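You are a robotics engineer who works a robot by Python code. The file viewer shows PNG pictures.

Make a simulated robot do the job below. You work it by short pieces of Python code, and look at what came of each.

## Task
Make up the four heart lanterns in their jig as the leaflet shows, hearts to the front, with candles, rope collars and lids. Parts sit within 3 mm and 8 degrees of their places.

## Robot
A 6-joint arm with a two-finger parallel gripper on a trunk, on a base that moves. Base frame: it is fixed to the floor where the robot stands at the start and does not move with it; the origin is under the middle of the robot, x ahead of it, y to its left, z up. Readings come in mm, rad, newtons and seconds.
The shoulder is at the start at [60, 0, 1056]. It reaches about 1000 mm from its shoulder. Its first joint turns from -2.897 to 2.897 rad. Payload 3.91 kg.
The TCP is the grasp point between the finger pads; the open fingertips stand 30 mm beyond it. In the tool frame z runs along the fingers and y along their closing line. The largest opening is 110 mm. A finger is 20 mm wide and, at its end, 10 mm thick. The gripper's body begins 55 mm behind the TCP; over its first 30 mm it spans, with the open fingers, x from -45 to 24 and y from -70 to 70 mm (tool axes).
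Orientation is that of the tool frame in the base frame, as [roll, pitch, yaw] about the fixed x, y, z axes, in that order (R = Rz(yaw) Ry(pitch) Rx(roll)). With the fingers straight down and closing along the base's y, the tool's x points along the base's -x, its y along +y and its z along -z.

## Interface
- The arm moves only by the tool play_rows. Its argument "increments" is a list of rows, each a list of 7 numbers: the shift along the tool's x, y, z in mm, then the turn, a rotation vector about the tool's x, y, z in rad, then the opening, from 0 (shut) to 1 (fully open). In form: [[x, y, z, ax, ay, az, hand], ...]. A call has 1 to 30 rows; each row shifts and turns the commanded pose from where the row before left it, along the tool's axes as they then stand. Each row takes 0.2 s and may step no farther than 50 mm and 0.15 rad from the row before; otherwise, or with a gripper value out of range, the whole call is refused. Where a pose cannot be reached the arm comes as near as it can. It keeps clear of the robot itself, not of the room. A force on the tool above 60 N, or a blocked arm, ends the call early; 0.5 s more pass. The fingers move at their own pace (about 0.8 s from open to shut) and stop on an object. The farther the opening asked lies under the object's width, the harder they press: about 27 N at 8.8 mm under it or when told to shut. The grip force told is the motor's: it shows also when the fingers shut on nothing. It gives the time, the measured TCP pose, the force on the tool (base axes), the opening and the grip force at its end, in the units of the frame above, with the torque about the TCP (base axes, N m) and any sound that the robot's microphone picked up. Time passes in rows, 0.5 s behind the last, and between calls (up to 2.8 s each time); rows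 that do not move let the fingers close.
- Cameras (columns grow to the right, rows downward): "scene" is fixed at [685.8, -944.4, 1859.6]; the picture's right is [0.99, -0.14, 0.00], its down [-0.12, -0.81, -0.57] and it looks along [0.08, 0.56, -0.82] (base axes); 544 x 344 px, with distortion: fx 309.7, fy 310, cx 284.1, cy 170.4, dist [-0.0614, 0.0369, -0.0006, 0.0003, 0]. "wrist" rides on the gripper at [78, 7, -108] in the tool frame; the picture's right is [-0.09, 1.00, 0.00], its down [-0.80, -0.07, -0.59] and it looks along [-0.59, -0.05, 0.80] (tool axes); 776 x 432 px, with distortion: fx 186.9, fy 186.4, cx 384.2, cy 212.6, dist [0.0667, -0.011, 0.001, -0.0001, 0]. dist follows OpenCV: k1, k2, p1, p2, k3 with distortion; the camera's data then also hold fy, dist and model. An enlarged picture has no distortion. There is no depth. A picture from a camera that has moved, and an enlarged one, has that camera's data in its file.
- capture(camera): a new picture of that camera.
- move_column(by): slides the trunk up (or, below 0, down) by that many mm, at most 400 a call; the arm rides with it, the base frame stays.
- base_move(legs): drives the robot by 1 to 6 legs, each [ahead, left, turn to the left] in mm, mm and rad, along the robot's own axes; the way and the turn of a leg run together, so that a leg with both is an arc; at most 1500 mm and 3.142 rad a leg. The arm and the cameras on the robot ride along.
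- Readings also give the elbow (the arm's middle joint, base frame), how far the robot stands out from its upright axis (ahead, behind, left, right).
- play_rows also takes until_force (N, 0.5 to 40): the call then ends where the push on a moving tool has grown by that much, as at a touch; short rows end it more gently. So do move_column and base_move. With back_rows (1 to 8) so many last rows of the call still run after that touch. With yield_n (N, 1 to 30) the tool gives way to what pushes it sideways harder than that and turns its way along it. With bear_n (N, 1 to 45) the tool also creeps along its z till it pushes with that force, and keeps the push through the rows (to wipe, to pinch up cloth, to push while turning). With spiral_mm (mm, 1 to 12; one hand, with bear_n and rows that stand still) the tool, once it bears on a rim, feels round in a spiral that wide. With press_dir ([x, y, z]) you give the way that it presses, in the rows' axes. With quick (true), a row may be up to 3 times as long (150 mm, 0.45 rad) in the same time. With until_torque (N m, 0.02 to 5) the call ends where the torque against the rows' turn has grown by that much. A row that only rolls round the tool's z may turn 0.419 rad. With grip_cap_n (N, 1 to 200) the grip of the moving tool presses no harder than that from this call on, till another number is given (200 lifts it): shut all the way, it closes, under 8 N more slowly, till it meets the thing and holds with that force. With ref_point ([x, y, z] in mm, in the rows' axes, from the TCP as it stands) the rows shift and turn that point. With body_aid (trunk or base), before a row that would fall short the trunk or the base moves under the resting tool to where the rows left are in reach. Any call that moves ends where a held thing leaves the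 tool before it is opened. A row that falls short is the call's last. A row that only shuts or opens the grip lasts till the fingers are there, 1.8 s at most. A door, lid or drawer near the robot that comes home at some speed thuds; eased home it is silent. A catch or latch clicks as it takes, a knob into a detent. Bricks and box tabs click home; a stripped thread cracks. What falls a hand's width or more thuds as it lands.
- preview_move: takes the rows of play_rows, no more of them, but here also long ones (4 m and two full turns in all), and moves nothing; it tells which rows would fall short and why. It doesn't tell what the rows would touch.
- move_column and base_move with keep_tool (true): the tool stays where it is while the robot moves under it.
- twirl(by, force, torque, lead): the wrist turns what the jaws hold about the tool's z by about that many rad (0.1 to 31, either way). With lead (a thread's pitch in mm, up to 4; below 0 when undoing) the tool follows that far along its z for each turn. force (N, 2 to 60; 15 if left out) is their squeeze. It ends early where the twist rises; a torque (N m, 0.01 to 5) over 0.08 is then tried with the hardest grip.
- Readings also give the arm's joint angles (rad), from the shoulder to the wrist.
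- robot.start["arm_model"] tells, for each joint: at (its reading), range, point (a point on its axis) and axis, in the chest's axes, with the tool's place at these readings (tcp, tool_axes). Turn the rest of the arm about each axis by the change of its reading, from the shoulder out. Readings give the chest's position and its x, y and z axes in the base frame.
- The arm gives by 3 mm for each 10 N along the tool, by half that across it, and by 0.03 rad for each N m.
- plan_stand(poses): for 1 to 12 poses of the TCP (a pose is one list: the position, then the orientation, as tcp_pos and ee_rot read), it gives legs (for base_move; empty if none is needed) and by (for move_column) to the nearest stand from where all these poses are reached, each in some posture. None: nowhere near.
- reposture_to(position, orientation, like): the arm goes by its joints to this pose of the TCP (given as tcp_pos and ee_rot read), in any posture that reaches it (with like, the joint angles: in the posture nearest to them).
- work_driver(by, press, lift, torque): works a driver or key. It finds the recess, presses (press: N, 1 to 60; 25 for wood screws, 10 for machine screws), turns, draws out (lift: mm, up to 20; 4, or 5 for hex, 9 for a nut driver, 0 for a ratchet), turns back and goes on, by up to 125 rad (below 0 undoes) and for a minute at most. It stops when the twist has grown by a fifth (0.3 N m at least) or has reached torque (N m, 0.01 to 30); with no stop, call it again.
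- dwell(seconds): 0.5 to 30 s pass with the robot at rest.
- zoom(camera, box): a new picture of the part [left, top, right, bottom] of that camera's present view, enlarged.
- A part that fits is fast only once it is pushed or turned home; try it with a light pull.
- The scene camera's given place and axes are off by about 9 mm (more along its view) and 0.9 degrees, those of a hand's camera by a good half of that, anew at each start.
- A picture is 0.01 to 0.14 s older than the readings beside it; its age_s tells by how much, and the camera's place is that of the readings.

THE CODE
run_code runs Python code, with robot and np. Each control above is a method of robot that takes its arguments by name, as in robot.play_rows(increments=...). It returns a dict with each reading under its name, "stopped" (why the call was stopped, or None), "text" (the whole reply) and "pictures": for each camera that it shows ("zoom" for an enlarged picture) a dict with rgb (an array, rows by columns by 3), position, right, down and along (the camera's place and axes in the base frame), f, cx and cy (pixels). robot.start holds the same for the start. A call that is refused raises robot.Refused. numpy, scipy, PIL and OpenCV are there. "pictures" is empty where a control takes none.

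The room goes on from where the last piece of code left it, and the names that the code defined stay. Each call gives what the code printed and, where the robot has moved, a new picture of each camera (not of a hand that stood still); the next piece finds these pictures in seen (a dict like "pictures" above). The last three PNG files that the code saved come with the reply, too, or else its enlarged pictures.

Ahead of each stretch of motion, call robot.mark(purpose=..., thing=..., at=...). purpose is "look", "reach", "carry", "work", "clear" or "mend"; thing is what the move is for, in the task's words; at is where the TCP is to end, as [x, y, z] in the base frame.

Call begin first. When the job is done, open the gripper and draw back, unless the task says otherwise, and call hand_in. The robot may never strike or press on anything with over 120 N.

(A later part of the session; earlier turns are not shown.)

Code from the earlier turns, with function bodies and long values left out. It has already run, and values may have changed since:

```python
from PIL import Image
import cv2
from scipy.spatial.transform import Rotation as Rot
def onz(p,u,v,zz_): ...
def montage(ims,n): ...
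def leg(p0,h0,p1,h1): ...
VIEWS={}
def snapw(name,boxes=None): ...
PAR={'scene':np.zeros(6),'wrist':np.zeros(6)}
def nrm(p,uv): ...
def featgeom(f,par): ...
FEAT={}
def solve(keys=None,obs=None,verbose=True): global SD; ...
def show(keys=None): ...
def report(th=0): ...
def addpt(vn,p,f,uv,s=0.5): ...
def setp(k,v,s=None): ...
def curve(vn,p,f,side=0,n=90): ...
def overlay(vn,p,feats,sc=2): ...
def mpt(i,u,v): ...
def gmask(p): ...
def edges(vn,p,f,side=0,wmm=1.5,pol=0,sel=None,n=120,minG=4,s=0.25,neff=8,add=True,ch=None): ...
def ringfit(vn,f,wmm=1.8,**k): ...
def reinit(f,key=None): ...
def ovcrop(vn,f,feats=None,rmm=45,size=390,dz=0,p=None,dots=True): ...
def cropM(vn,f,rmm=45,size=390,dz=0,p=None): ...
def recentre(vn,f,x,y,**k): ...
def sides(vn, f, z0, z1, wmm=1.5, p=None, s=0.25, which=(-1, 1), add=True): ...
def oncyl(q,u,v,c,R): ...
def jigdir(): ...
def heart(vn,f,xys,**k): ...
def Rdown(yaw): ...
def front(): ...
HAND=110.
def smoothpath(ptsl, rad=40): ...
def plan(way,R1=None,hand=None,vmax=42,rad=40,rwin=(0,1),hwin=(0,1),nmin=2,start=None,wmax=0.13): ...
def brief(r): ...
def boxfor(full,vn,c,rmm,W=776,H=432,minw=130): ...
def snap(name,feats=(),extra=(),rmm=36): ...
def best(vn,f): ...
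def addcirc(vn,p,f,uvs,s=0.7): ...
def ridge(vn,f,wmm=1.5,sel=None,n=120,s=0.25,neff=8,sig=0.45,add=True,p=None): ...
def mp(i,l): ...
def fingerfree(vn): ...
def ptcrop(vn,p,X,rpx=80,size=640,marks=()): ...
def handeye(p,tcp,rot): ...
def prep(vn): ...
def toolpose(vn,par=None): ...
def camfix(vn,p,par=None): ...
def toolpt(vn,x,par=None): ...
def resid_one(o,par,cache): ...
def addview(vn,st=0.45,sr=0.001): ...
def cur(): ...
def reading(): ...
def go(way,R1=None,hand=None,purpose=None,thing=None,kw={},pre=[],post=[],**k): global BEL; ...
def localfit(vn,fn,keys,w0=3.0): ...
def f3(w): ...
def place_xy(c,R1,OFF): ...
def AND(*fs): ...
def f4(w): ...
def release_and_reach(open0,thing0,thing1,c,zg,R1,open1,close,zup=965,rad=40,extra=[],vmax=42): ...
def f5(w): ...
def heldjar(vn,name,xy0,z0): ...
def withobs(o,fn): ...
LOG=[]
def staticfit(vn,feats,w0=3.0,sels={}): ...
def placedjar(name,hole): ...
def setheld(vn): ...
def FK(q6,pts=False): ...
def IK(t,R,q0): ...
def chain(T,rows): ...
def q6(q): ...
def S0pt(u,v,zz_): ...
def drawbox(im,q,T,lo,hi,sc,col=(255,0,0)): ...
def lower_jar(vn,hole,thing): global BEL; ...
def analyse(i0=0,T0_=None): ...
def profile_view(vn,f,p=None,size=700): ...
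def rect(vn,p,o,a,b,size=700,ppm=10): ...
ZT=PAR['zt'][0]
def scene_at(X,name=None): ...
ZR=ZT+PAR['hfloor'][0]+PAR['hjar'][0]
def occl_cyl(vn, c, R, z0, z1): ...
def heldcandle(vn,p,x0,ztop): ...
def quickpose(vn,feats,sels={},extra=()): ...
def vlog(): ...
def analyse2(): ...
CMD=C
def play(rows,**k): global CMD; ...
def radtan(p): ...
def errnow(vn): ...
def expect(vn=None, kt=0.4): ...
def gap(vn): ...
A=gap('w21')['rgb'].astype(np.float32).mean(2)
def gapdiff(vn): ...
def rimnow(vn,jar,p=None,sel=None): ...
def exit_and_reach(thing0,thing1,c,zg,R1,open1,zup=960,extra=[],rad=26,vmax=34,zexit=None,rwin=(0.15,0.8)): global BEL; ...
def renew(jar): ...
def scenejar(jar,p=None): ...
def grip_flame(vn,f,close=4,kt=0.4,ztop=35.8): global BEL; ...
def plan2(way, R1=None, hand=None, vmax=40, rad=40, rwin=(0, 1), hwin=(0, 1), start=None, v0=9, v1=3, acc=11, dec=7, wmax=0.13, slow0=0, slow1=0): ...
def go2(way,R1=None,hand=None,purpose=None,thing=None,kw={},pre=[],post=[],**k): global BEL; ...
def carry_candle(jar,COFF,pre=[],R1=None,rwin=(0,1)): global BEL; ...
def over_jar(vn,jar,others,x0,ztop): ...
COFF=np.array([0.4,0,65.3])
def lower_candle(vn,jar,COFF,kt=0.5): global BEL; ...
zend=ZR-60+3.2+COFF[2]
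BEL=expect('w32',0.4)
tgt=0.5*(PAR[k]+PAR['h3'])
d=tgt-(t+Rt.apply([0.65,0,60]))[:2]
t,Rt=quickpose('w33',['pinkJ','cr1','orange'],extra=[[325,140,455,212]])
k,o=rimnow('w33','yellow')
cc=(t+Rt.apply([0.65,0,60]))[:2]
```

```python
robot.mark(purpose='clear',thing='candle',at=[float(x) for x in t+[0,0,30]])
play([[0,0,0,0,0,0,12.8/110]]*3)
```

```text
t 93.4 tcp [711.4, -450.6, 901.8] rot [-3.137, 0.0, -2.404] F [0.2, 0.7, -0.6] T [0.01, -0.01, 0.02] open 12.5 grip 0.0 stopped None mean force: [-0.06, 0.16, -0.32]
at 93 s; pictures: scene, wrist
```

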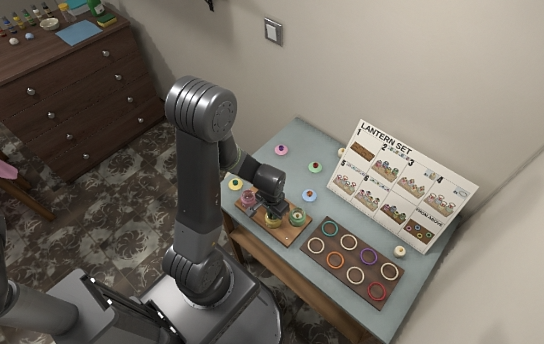

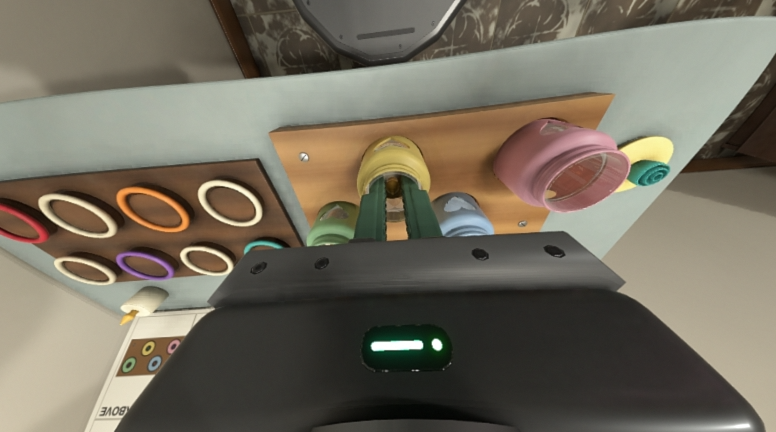

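```python
BEL=expect(); t,Rt=BEL
go([t+[0,0,7]],None,None,'clear','candle',vmax=3)
t,Rt=quickpose('w34',['pinkJ','cr1','orange'],extra=[[325,140,455,212]]); print(t,errnow('w34'))
k,o=rimnow('w34','yellow')
ps=scene_at(featgeom('yellowJ',PAR)[0])
montage([ovcrop('w34','yellowJ',['yellowJ','h3'],rmm=40,size=700,p=VIEWS['w34']['tiles'][-1],dz=-10),ovcrop('S0','yellowJ',['yellowJ','h3'],rmm=50,size=700,p=ps,dz=-20)],2).save('a.png')
```

```text
t 95.0 tcp [711.3, -447.8, 909.3] rot [-3.139, 0.0, -2.404] F [0.7, 0.3, -1.2] T [-0.05, -0.03, 0.0] open 12.2 grip 0.0 stopped None
   rows 4 err [0.4  1.83 0.12] mrad [-1.92 -1.74  1.1 ]
w34 pose corr [ 0.6  -0.66 -0.11 -1.22 -0.98  0.15] pinkJ:120/0.07 cr1:120/0.09 cr1:120/0.15 orange:120/0.11 orange:120/0.22
[ 710.59 -448.92  908.75] (array([-0.17,  0.74, -0.73]), array([-0., -0.,  0.]))
w34 jar at [ 710.73 -449.06] in tool [-0.01 -0.14 16.38]
at 95 s; pictures: scene, wrist, a.png
```

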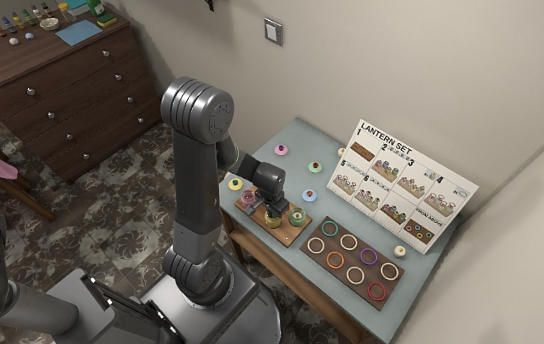

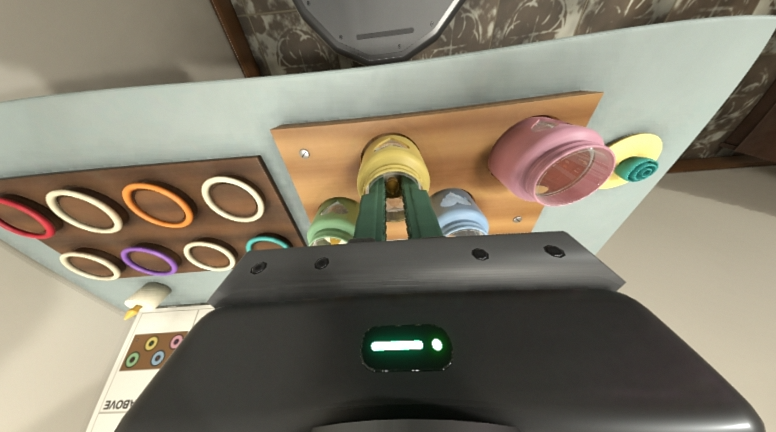

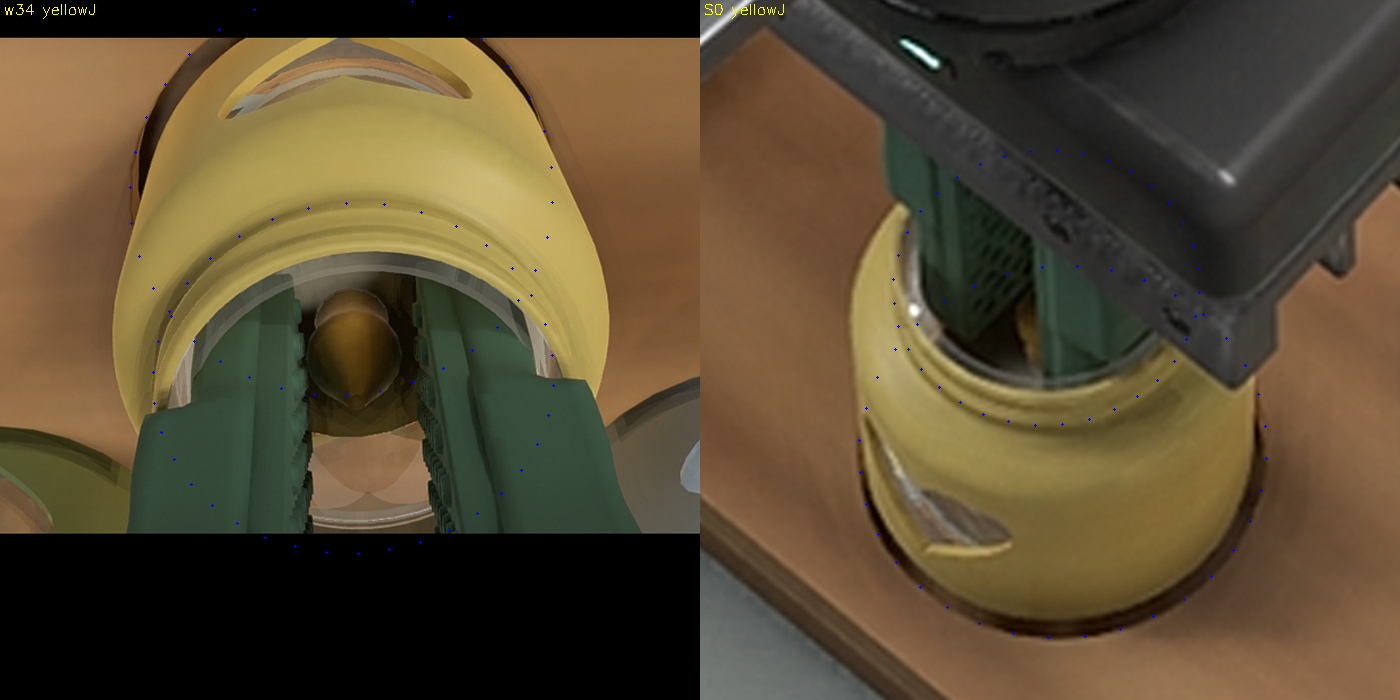

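```python
BEL=expect('w34',0.4); t,Rt=BEL; d=PAR['h3']-t[:2]; print(d)
go([np.r_[t[:2]+0.8*d,901.9]],None,None,'mend','yellow jar',vmax=2.5,kw=dict(until_force=4))
play([[0,0,0,0,0,0,11.2/110]]*5)
t,Rt=quickpose('w35',['pinkJ','cr1','orange'],extra=[[325,140,455,212]]); print(t,errnow('w35'))
k,o=rimnow('w35','yellow')
ps=scene_at(featgeom('yellowJ',PAR)[0])
montage([ovcrop('w35','yellowJ',['yellowJ','h3'],rmm=40,size=700,p=VIEWS['w35']['tiles'][-1],dz=-10),ovcrop('S0','yellowJ',['yellowJ','h3'],rmm=50,size=700,p=ps,dz=-20)],2).save('a.png')
```

```text
[ 0.67 -0.81]
t 96.8 tcp [711.9, -450.2, 902.3] rot [-3.139, 0.0, -2.404] F [-0.6, 0.1, -0.9] T [0.01, 0.03, -0.03] open 12.2 grip 0.0 stopped stopped in row 6: the force on the tool changed by as much as was asked; the commanded pose now lies on the row's line, as far along as the tool got
   rows 6 err [ 0.63 -0.17  0.4 ] mrad [-0.26 -0.15  0.25]
t 98.5 tcp [711.7, -450.6, 902.1] rot [-3.14, 0.0, -2.404] F [0.2, 0.4, 1.8] T [0.03, 0.03, -0.02] open 10.8 grip 0.9 stopped None mean force: [0.13, -0.19, 0.89]
w35 pose corr [ 0.07 -0.3  -0.29 -0.52 -0.07 -0.12] pinkJ:116/0.07 cr1:120/0.10 cr1:120/0.15 orange:120/0.12 orange:120/0.23
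[ 711.11 -451.1   901.89] (array([-1.18, -0.43, -0.41]), array([-0., -0.,  0.]))
w35 jar at [ 711.35 -451.04] in tool [-0.23 -0.1   9.52]
at 99 s; pictures: scene, wrist, a.png
```

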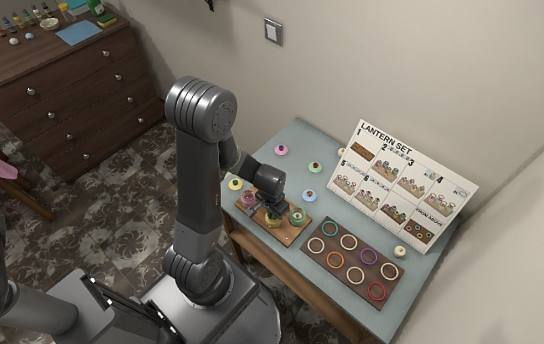

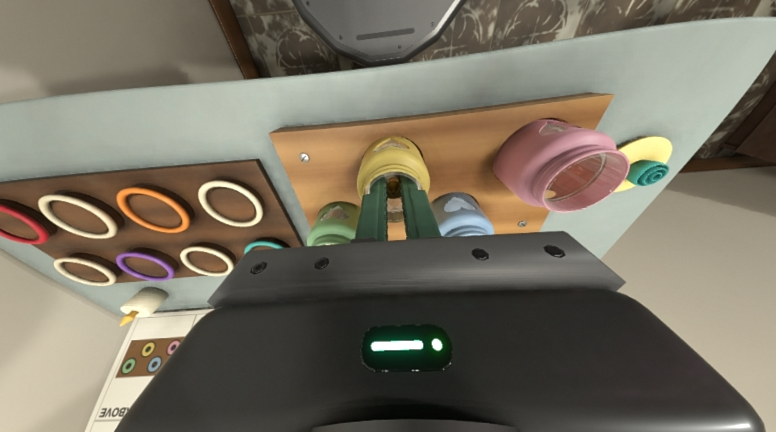

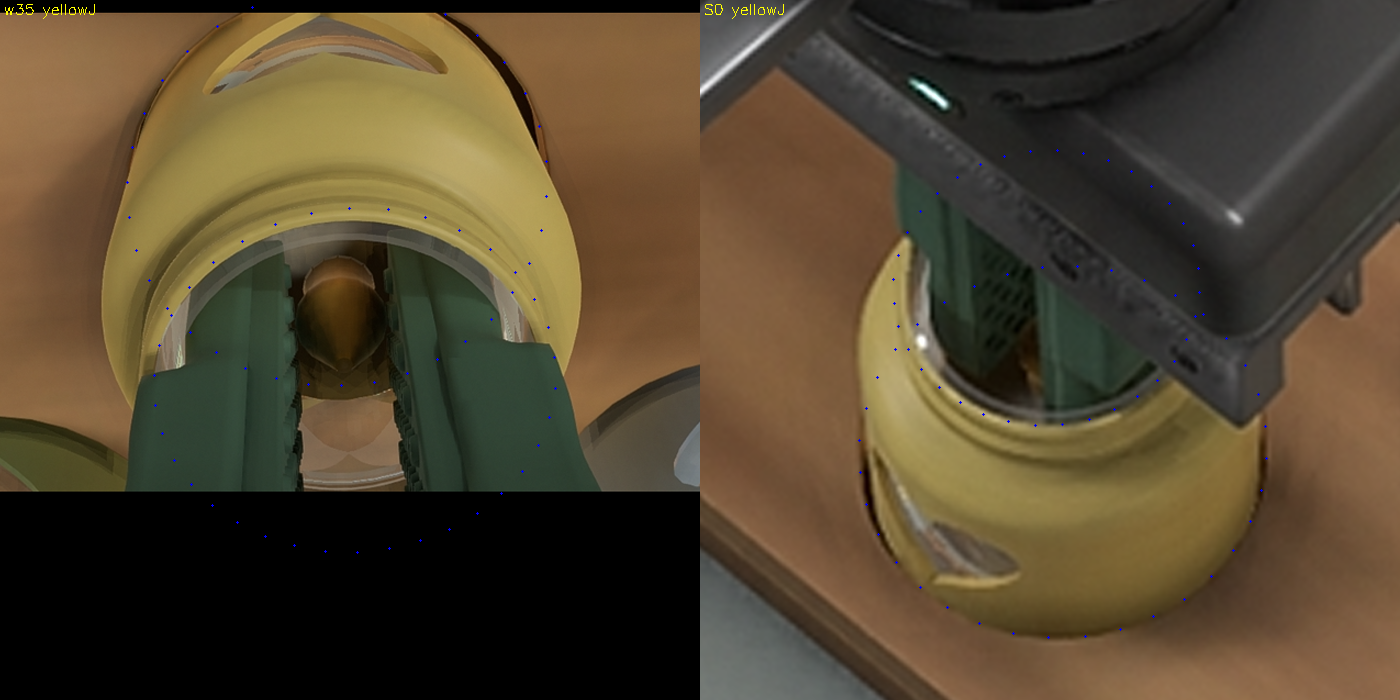

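```python
robot.mark(purpose='clear',thing='candle',at=[float(x) for x in t+[0,0,30]])
play([[0,0,0,0,0,0,11.7/110]]*6)
snap('w36',[],extra=[[325,140,455,212]])
def gapdiff(vn):
    B=gap(vn)['rgb'].astype(np.float32).mean(2); out=[]
    for (x0,x1,y0,y1) in ((255,375,350,430),(445,580,330,430)):
        res=cv2.matchTemplate(B[y0-3:y1+3,x0-25:x1+25],A[y0:y1,x0:x1],cv2.TM_CCOEFF_NORMED); j=np.unravel_index(res.argmax(),res.shape); a,b,c=res[j[0],j[1]-1:j[1]+2]; out.append(j[1]-25+0.5*(a-c)/(a-2*b+c))
    print(vn,'reading',VIEWS[vn]['opening'],'gap %.2f'%(9.4+(out[1]-out[0])/(gap(vn)['f']/128)))
for v in ['w22','w23','w24','w25','w26','w27','w31','w32','w34','w35','w36']: gapdiff(v)
montage([Image.fromarray(gap(v)['rgb']).crop((200,100,620,436)).resize((840,672),Image.BICUBIC).point(lambda v:int(255*(v/255)**0.6)) for v in ('w35','w36')],2).save('a.png')
```

```text
t 99.8 tcp [711.7, -450.6, 902.1] rot [-3.137, -0.002, -2.403] F [0.5, 0.6, -0.4] T [0.02, 0.01, -0.02] open 10.8 grip 1.3 stopped None mean force: [-0.04, 0.21, 0.95]
w22 reading 10.4 gap 10.37
w23 reading 10.4 gap 10.31
w24 reading 9.8 gap 10.24
w25 reading 12.9 gap 12.95
w26 reading 12.8 gap 12.78
w27 reading 11.2 gap 10.89
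w31 reading 9.7 gap 9.60
w32 reading 9.7 gap 9.61
w34 reading 12.2 gap 12.31
w35 reading 10.8 gap 10.62
w36 reading 10.8 gap 10.64
at 100 s; pictures: scene, wrist, a.png
```

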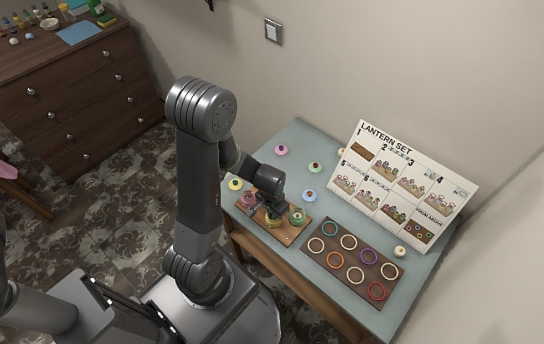

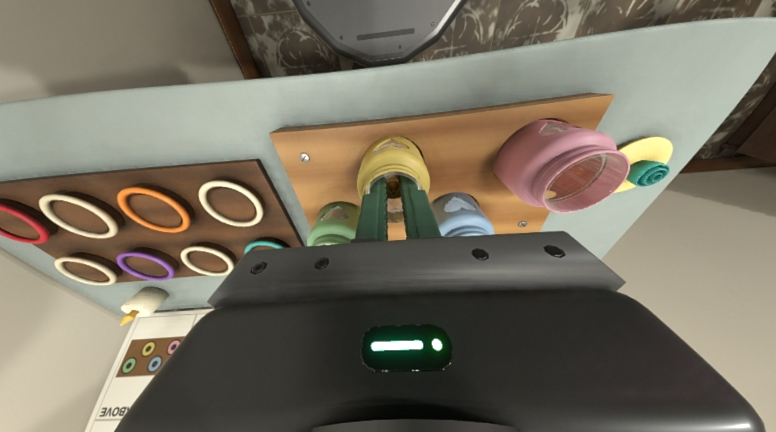

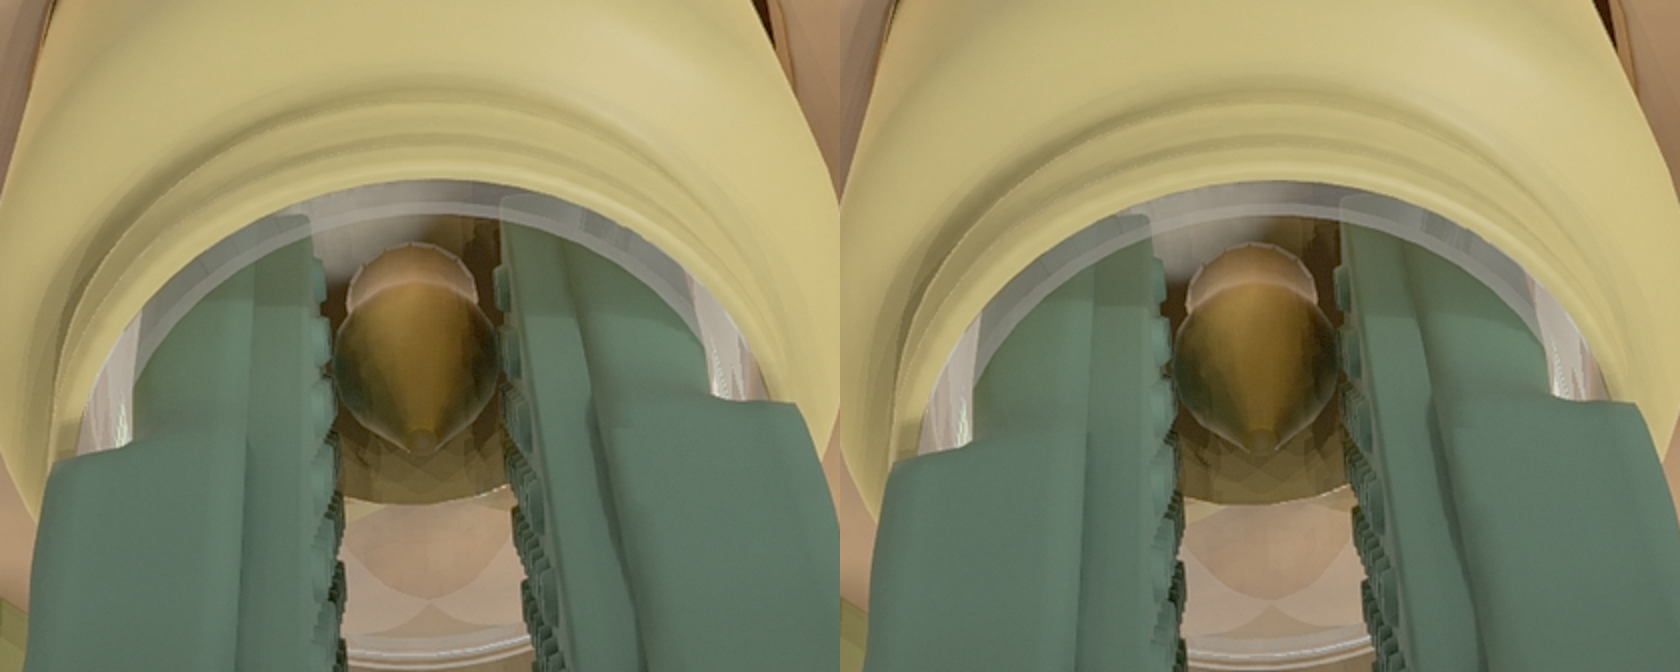

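```python
play([[0,0,0,0,0,0,14.9/110]]*2+[[0,0,0,0,0,0,11.8/110]]*6)
snap('w37',[],extra=[[325,140,455,212]]); gapdiff('w37')
montage([Image.fromarray(gap(v)['rgb']).crop((200,100,620,436)).resize((840,672),Image.BICUBIC).point(lambda v:int(255*(v/255)**0.6)) for v in ('w36','w37')],2).save('a.png')
```

```text
t 102.2 tcp [712.4, -450.2, 902.3] rot [-3.139, -0.003, -2.403] F [-0.2, 0.8, 1.2] T [-0.02, -0.01, 0.0] open 10.9 grip 0.3 stopped None mean force: [-0.01, 0.0, 0.69]
w37 reading 10.9 gap 10.83
at 102 s; pictures: scene, wrist, a.png
```

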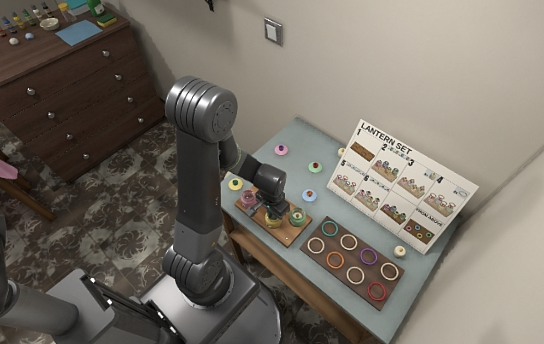

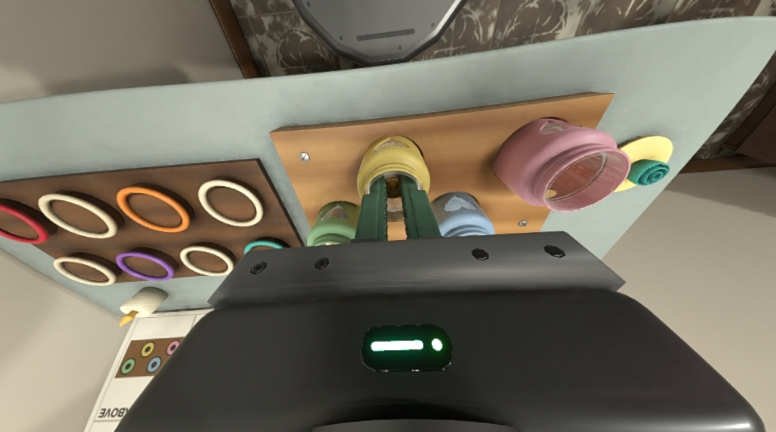

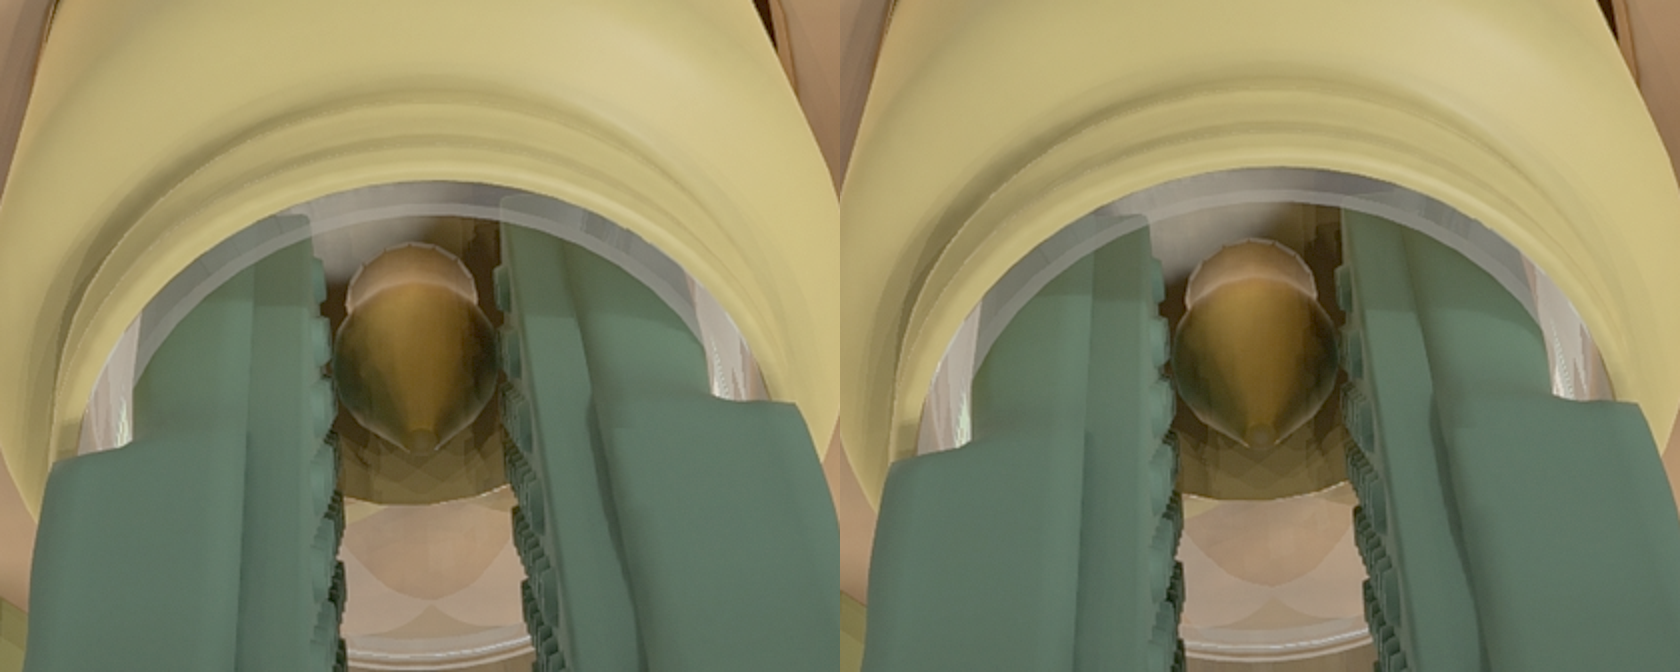

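```python
BEL=expect(); t,Rt=BEL
go([t+[0,0,6]],None,None,'clear','candle',vmax=3)
t,Rt=quickpose('w38',['pinkJ','cr1','orange'],extra=[[325,140,455,212]]); print(t,errnow('w38')); gapdiff('w38')
k,o=rimnow('w38','yellow')
montage([Image.fromarray(gap(v)['rgb']).crop((200,100,620,436)).resize((840,672),Image.BICUBIC).point(lambda v:int(255*(v/255)**0.6)) for v in ('w37','w38')],2).save('a.png')
```

```text
t 103.9 tcp [711.3, -450.6, 906.9] rot [-3.135, -0.003, -2.405] F [0.1, 0.1, 0.4] T [0.02, 0.04, 0.02] open 9.9 grip 3.8 stopped None
   rows 4 err [-0.12 -0.34 -1.1 ] mrad [-6.9  -2.21  0.11]
w38 pose corr [ 0.04 -0.37  0.3  -0.87 -0.73  0.29] pinkJ:119/0.08 cr1:120/0.10 cr1:120/0.16 orange:120/0.11 orange:120/0.22
[ 711.34 -450.62  907.17] (array([-0.7 , -0.21, -1.13]), array([-0.01, -0.  ,  0.  ]))
w38 reading 9.9 gap 10.30
w38 jar at [ 710.75 -450.45] in tool [ 0.28  0.62 14.79]
at 104 s; pictures: scene, wrist, a.png
```

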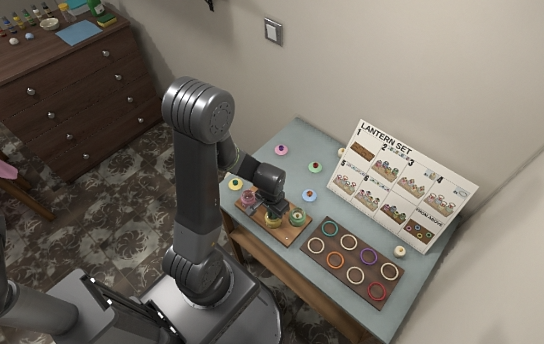

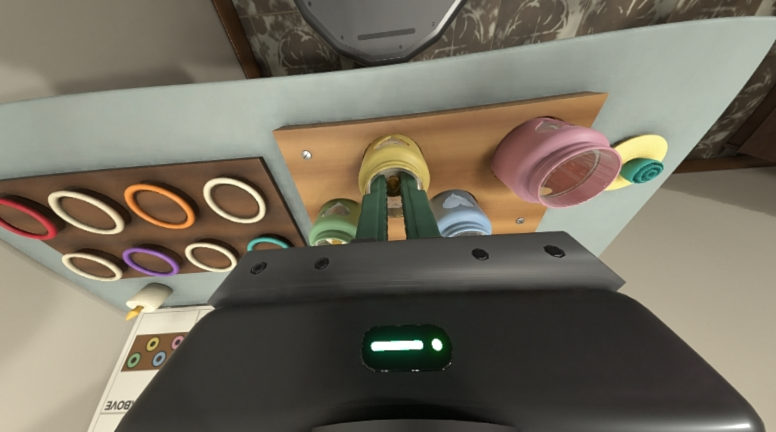

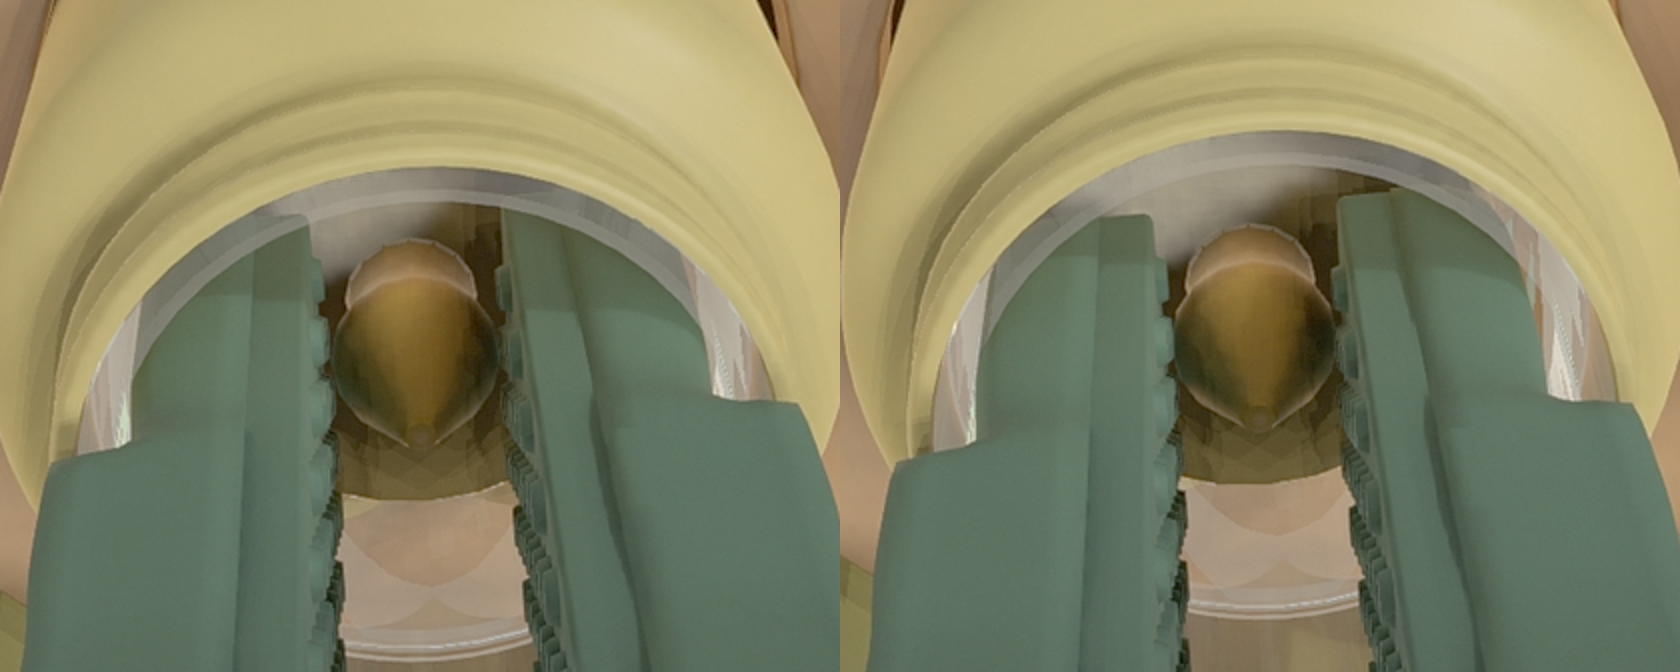

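```python
robot.mark(purpose='mend',thing='candle',at=[float(x) for x in t])
play([[0,0,0,0,0,0,15.3/110]]*3+[[0,0,0,0,0,0,12.2/110]]*6)
snap('w39',[],extra=[[325,140,455,212]]); gapdiff('w39')
montage([Image.fromarray(gap(v)['rgb']).crop((200,100,620,436)).resize((840,672),Image.BICUBIC).point(lambda v:int(255*(v/255)**0.6)) for v in ('w38','w39')],2).save('a.png')
```

```text
t 106.3 tcp [711.3, -450.5, 907.2] rot [-3.136, 0.002, -2.403] F [-0.8, -0.1, 0.5] T [0.03, 0.03, 0.01] open 12.0 grip 0.1 stopped None mean force: [-0.25, -0.04, 0.42]
w39 reading 12.0 gap 11.65
at 106 s; pictures: scene, wrist, a.png
```

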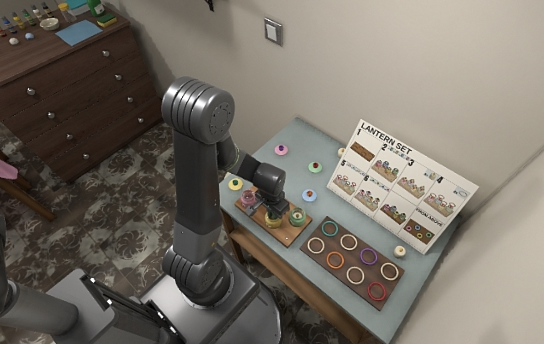

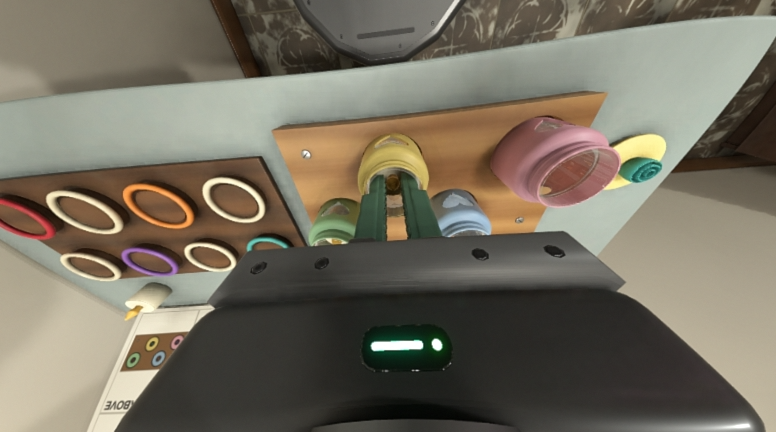

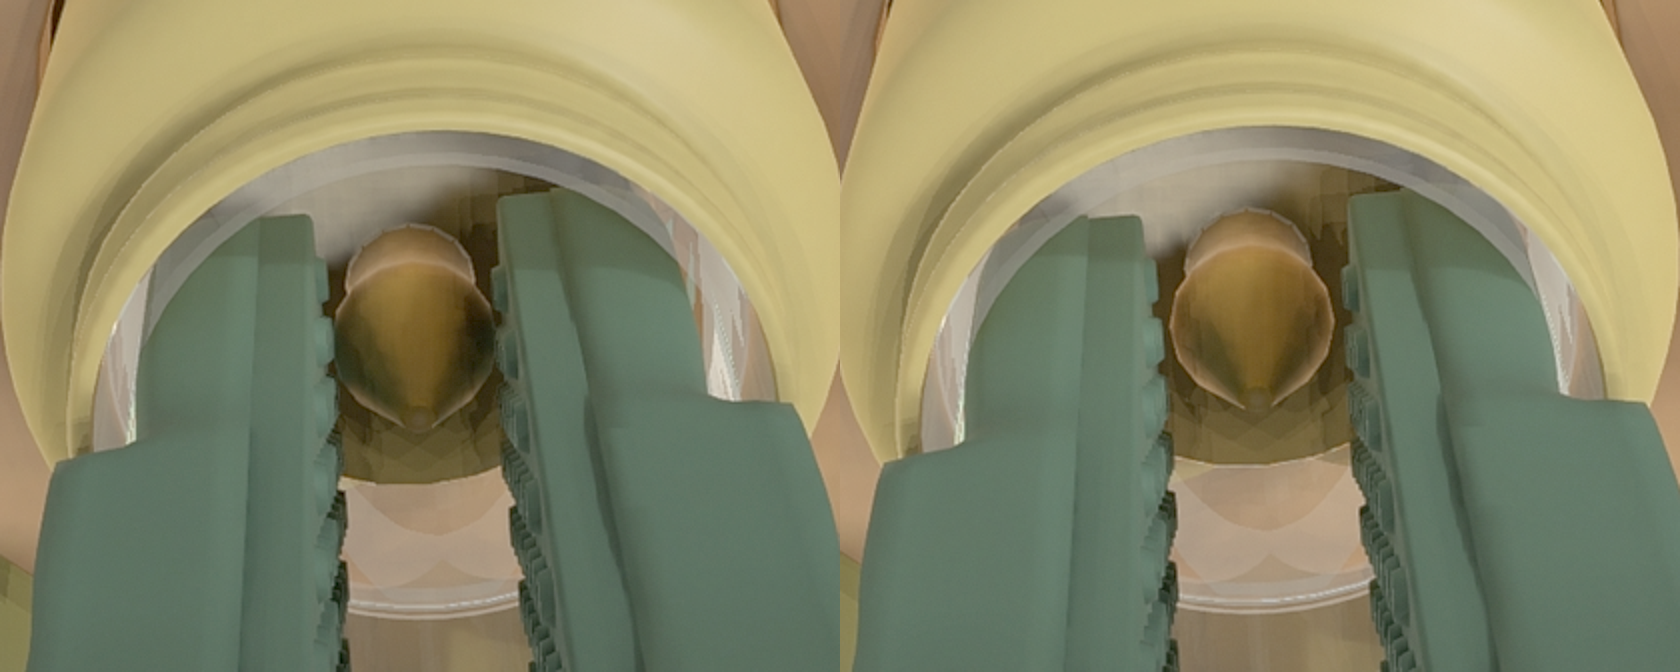

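```python
def exit_neck(h2=9.0,n_keep=2):
    global BEL
    BEL=expect(); t,Rt=BEL; zexit=ZR+35; n=int(np.ceil((zexit-t[2])/4.2)); dz=(zexit-t[2])/n
    robot.mark(purpose='clear',thing='candle',at=[float(t[0]),float(t[1]),float(zexit)])
    play([[float(x) for x in Rt.inv().apply([0,0,dz])]+[0,0,0,(HAND if i<n_keep else h2)/110] for i in range(n)]); BEL=expect()
exit_neck()
renew('yellow')
t,Rt=quickpose('w40',['pinkJ','cr1','orange'],extra=[[325,125,455,197]]); print(t,errnow('w40'))
k,o=rimnow('w40','yellow')
ps=scene_at(featgeom('yellowJ',PAR)[0])
montage([ovcrop('w40',k,[k,'h3'],rmm=40,size=700,p=VIEWS['w40']['tiles'][-1],dz=-10),ovcrop('S0',k,[k,'h3'],rmm=50,size=700,p=ps,dz=-20)],2).save('a.png')
```

```text
t 107.9 tcp [710.3, -450.6, 929.1] rot [-3.136, 0.002, -2.403] F [-1.0, 0.7, 0.7] T [-0.02, 0.0, 0.0] open 8.6 grip 0.1 stopped None
w40 pose corr [ 0.23 -0.2  -0.45 -0.4   0.   -0.51] pinkJ:118/0.08 cr1:120/0.11 cr1:120/0.13 orange:120/0.11 orange:120/0.18
[ 710.06 -450.77  928.31] (array([-1.76,  0.51,  0.63]), array([-0., -0.,  0.]))
w40 jar at [ 710.05 -450.15] in tool [-0.38  0.62 35.93]
at 108 s; pictures: scene, wrist, a.png
```

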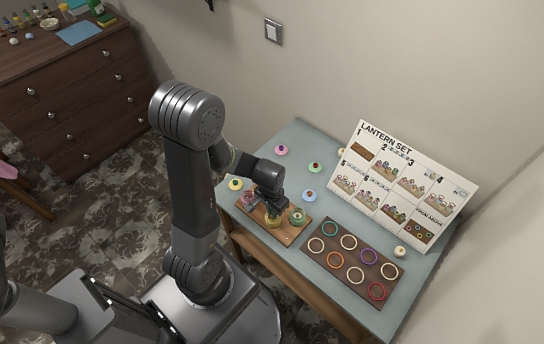

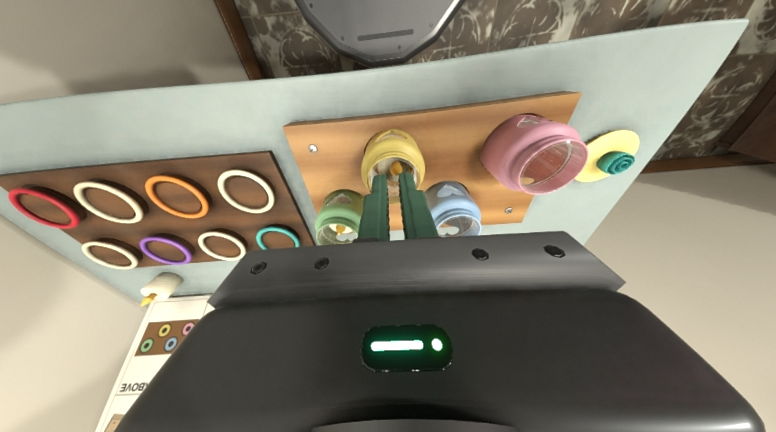

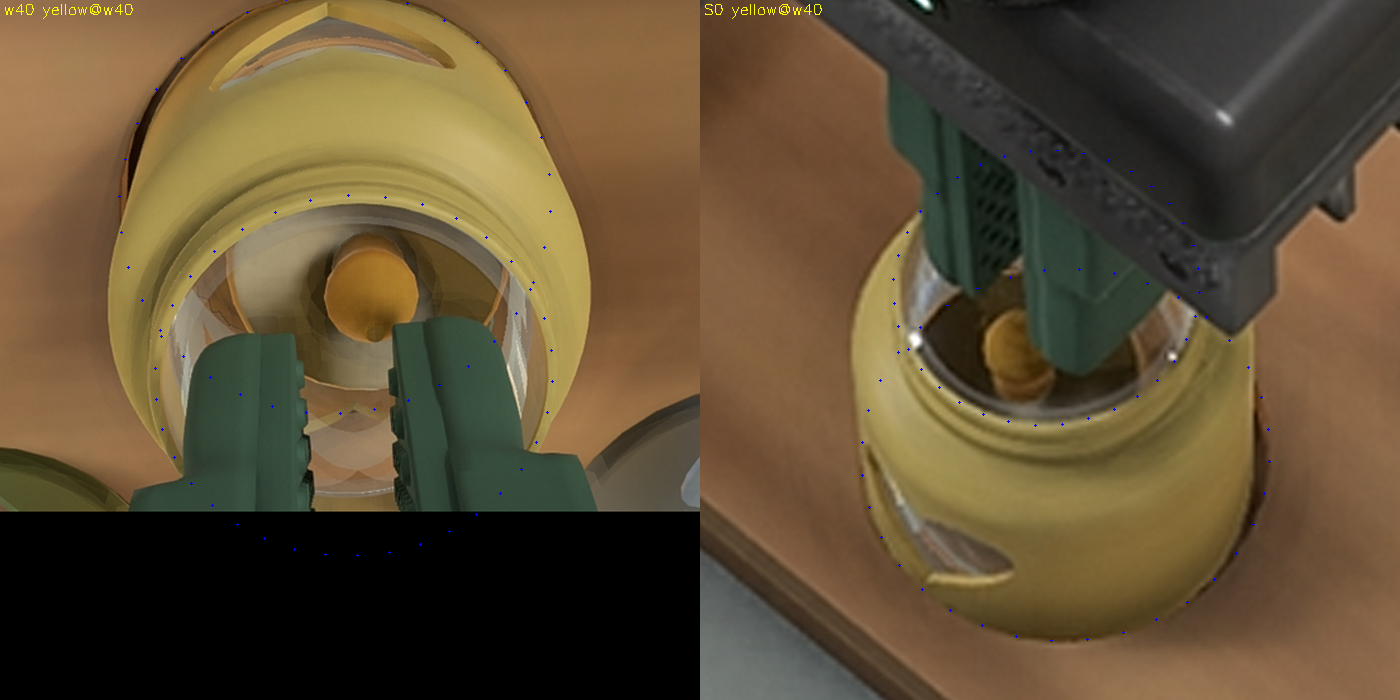

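```python
setp('hflame',38.0+3.5,0.01); setp('Rflame',5.4,0.01); setp('hctop',29.3+3.5,0.01)
def candle_in(vn,jar,p,xy0=None,w0=3.5):
    k='cin_'+jar+'@'+vn; setp(k,PAR[jar+'J'] if xy0 is None else xy0); FEAT[k]=dict(xy=k,z=['zt','hfloor','hflame'],R='Rflame'); FEAT[k+'T']=dict(xy=k,z=['zt','hfloor','hctop'],R='Rcan'); FEAT[k+'tip']=dict(xy=k,z=['zt','hfloor','hflame','htip'])
    return k
setp('htip',10.5,0.01)
pw=VIEWS['w40']['tiles'][-1]
p,q,inv=cropM('w40',k,rmm=40,size=700,p=pw,dz=-10)
zf=ZT+PAR['hfloor'][0]+41.5
a=onz(q,*inv(372,295),zf); b=onz(q,*inv(375,333),zf+10.5); print('ring',a[:2]-PAR[k],'tip',b[:2]-PAR[k],'vs pocket',a[:2]-PAR['h3'])
kc=candle_in('w40','yellow',pw,a[:2])
montage([ovcrop('w40',kc,[kc,kc+'T',kc+'tip',k],rmm=28,size=700,p=pw).point(lambda v:int(255*(v/255)**0.7)),ovcrop('S0',kc,[kc,kc+'T',kc+'tip',k],rmm=28,size=700,p=ps).point(lambda v:int(255*(v/255)**0.6))],2).save('a.png')
```

```text
ring [-4.07  0.4 ] tip [-4.   0.3] vs pocket [-5.42  0.45]
at 108 s; pictures: a.png
```

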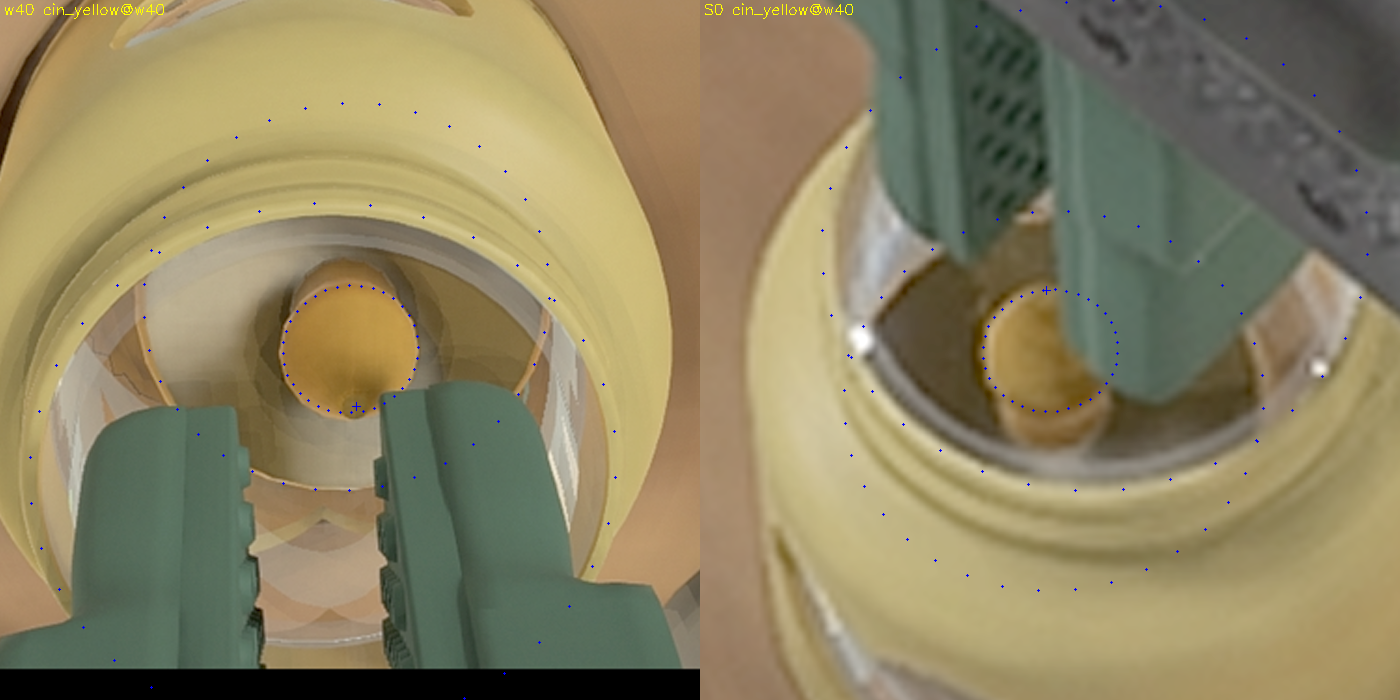

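```python
last=robot.dwell(seconds=0.5); brief(last); print(LOG[-1]['stopped'])
t,Rt=quickpose('w41',['pinkJ','cr1','orange'],extra=[[325,125,455,197]]); print(t,errnow('w41')); k,o=rimnow('w41','yellow')
ps=scene_at(featgeom('yellowJ',PAR)[0]); pw=VIEWS['w41']['tiles'][-1]
montage([ovcrop('w41',kc,[kc,kc+'T',kc+'tip',k],rmm=28,size=700,p=pw).point(lambda v:int(255*(v/255)**0.7)),ovcrop('S0',kc,[kc,kc+'T',kc+'tip',k],rmm=28,size=700,p=ps).point(lambda v:int(255*(v/255)**0.6))],2).save('a.png')
```

```text
t 108.5 tcp [710.3, -450.6, 929.0] rot [-3.136, 0.002, -2.403] F [0.1, -0.3, 0.0] T [0.02, -0.04, 0.0] open 8.6 grip 0.1 stopped None mean force: [0.13, -0.33, -0.02]
None
w41 pose corr [ 0.22 -0.21 -0.47 -0.38  0.06 -0.53] pinkJ:118/0.07 cr1:120/0.10 cr1:120/0.13 orange:120/0.11 orange:120/0.17
[ 710.05 -450.78  928.24] (array([-1.78,  0.51,  0.57]), array([-0., -0.,  0.]))
w41 jar at [ 710.05 -450.15] in tool [-0.39  0.62 35.86]
at 109 s; pictures: scene, wrist, a.png
```

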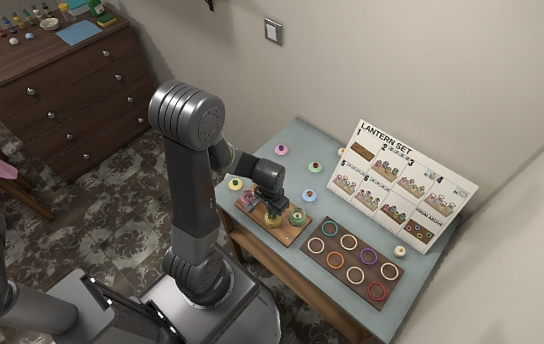

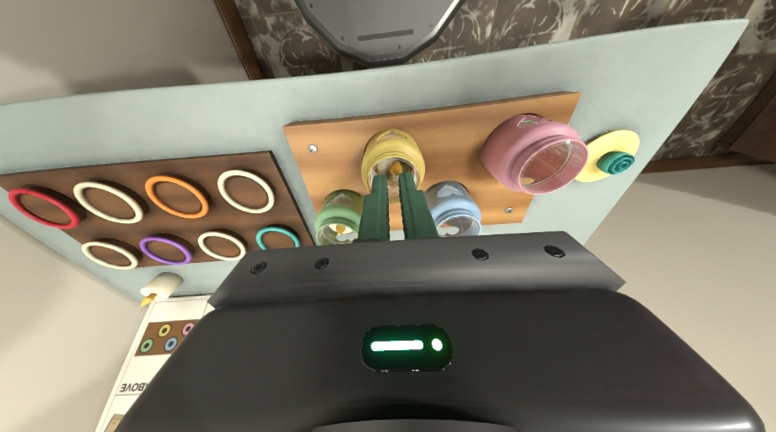

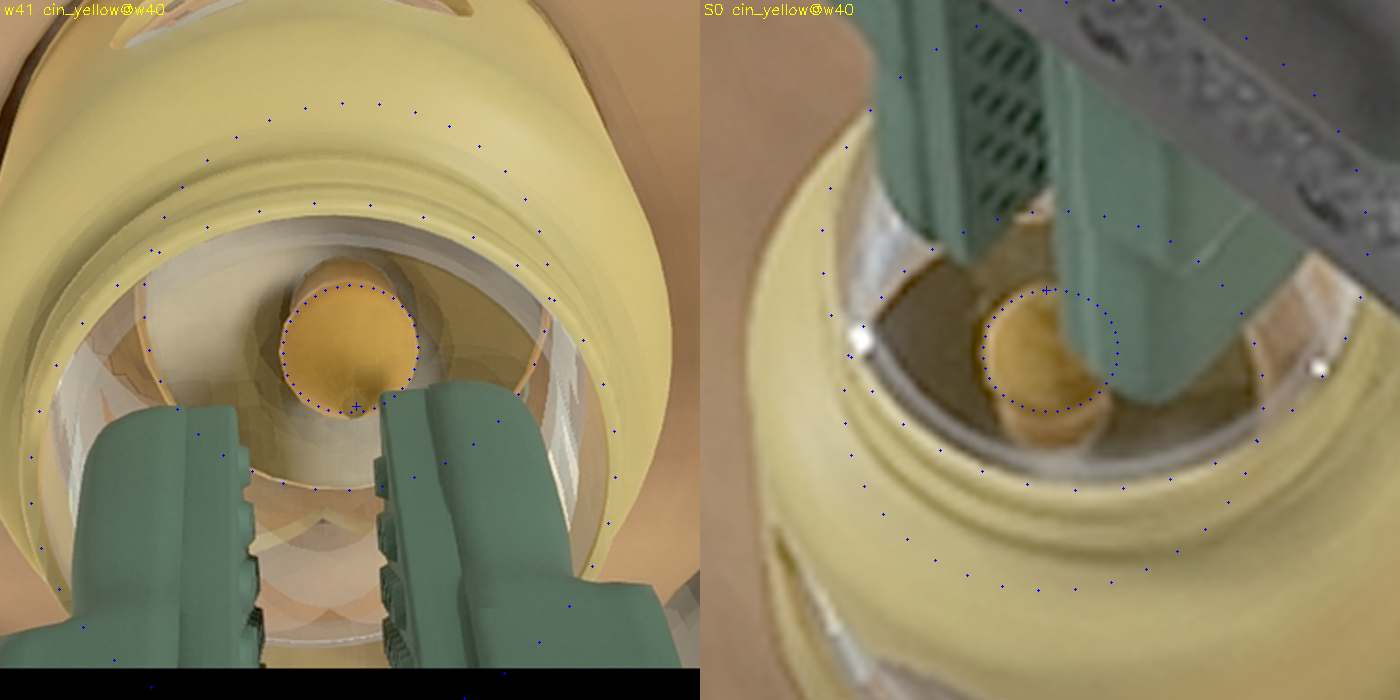

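```python
PAR['yellowJ']=PAR[k].copy()
off=PAR[kc]-PAR['yellowJ']; yawm=np.arctan2(off[1],off[0]); print(off,np.degrees(yawm))
def Rt_(beta): return Rdown(yawm)*Rot.from_rotvec([0,np.radians(beta),0])
def tcp_at(xy,D,R): return np.r_[xy,ZR-6.5]+R.apply([0,0,D-36.5])
BEL=expect()
go2([tcp_at(PAR['yellowJ'],-3,Rt_(2))],Rt_(2),None,'mend','candle',vmax=0.6,v0=0.45,v1=0.45,acc=.01,dec=.01) if False else None
rows,X,Rs=plan([tcp_at(PAR['yellowJ'],-3,Rt_(2))],Rt_(2),None); print(len(rows),robot.preview_move(increments=rows)['text'])
robot.mark(purpose='mend',thing='candle',at=[float(x) for x in X[-1]])
play(rows+[[0,0,0,0,0,0,HAND/110]]*2)
t,Rt=quickpose('w42',['blueJ','cr1','orange','teal','greenJ'],extra=[[325,125,455,197]]); print(t,errnow('w42')); k,o=rimnow('w42','yellow')
print('flame in tool',Rt.inv().apply(featgeom(kc,PAR)[0]-t)); pw=VIEWS['w42']['tiles'][-1]
ovcrop('w42',kc,[kc,kc+'T',kc+'tip',k],rmm=28,size=700,p=pw).point(lambda v:int(255*(v/255)**0.7)).save('a.png')
```

```text
[-4.07  0.4 ] 174.36212691294926
11 every row is in reach
t 111.2 tcp [713.1, -450.9, 925.5] rot [-3.138, -0.032, 3.043] F [-0.4, 0.5, 0.4] T [-0.02, 0.01, 0.01] open 8.6 grip 0.0 stopped None mean force: [0.03, -0.17, 0.55]
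not seen orange
not seen teal
w42 pose corr [-0.48  0.55  0.02  0.07  0.12  0.21] blueJ:120/0.06
[ 711.73 -450.68  925.72] (array([-0.43, -0.51,  0.07]), array([-0., -0.,  0.]))
w42 jar at [ 710.24 -450.14] in tool [ 0.48  0.49 33.38]
flame in tool [ 4.17  0.52 52.02]
at 111 s; pictures: scene, wrist, a.png
```

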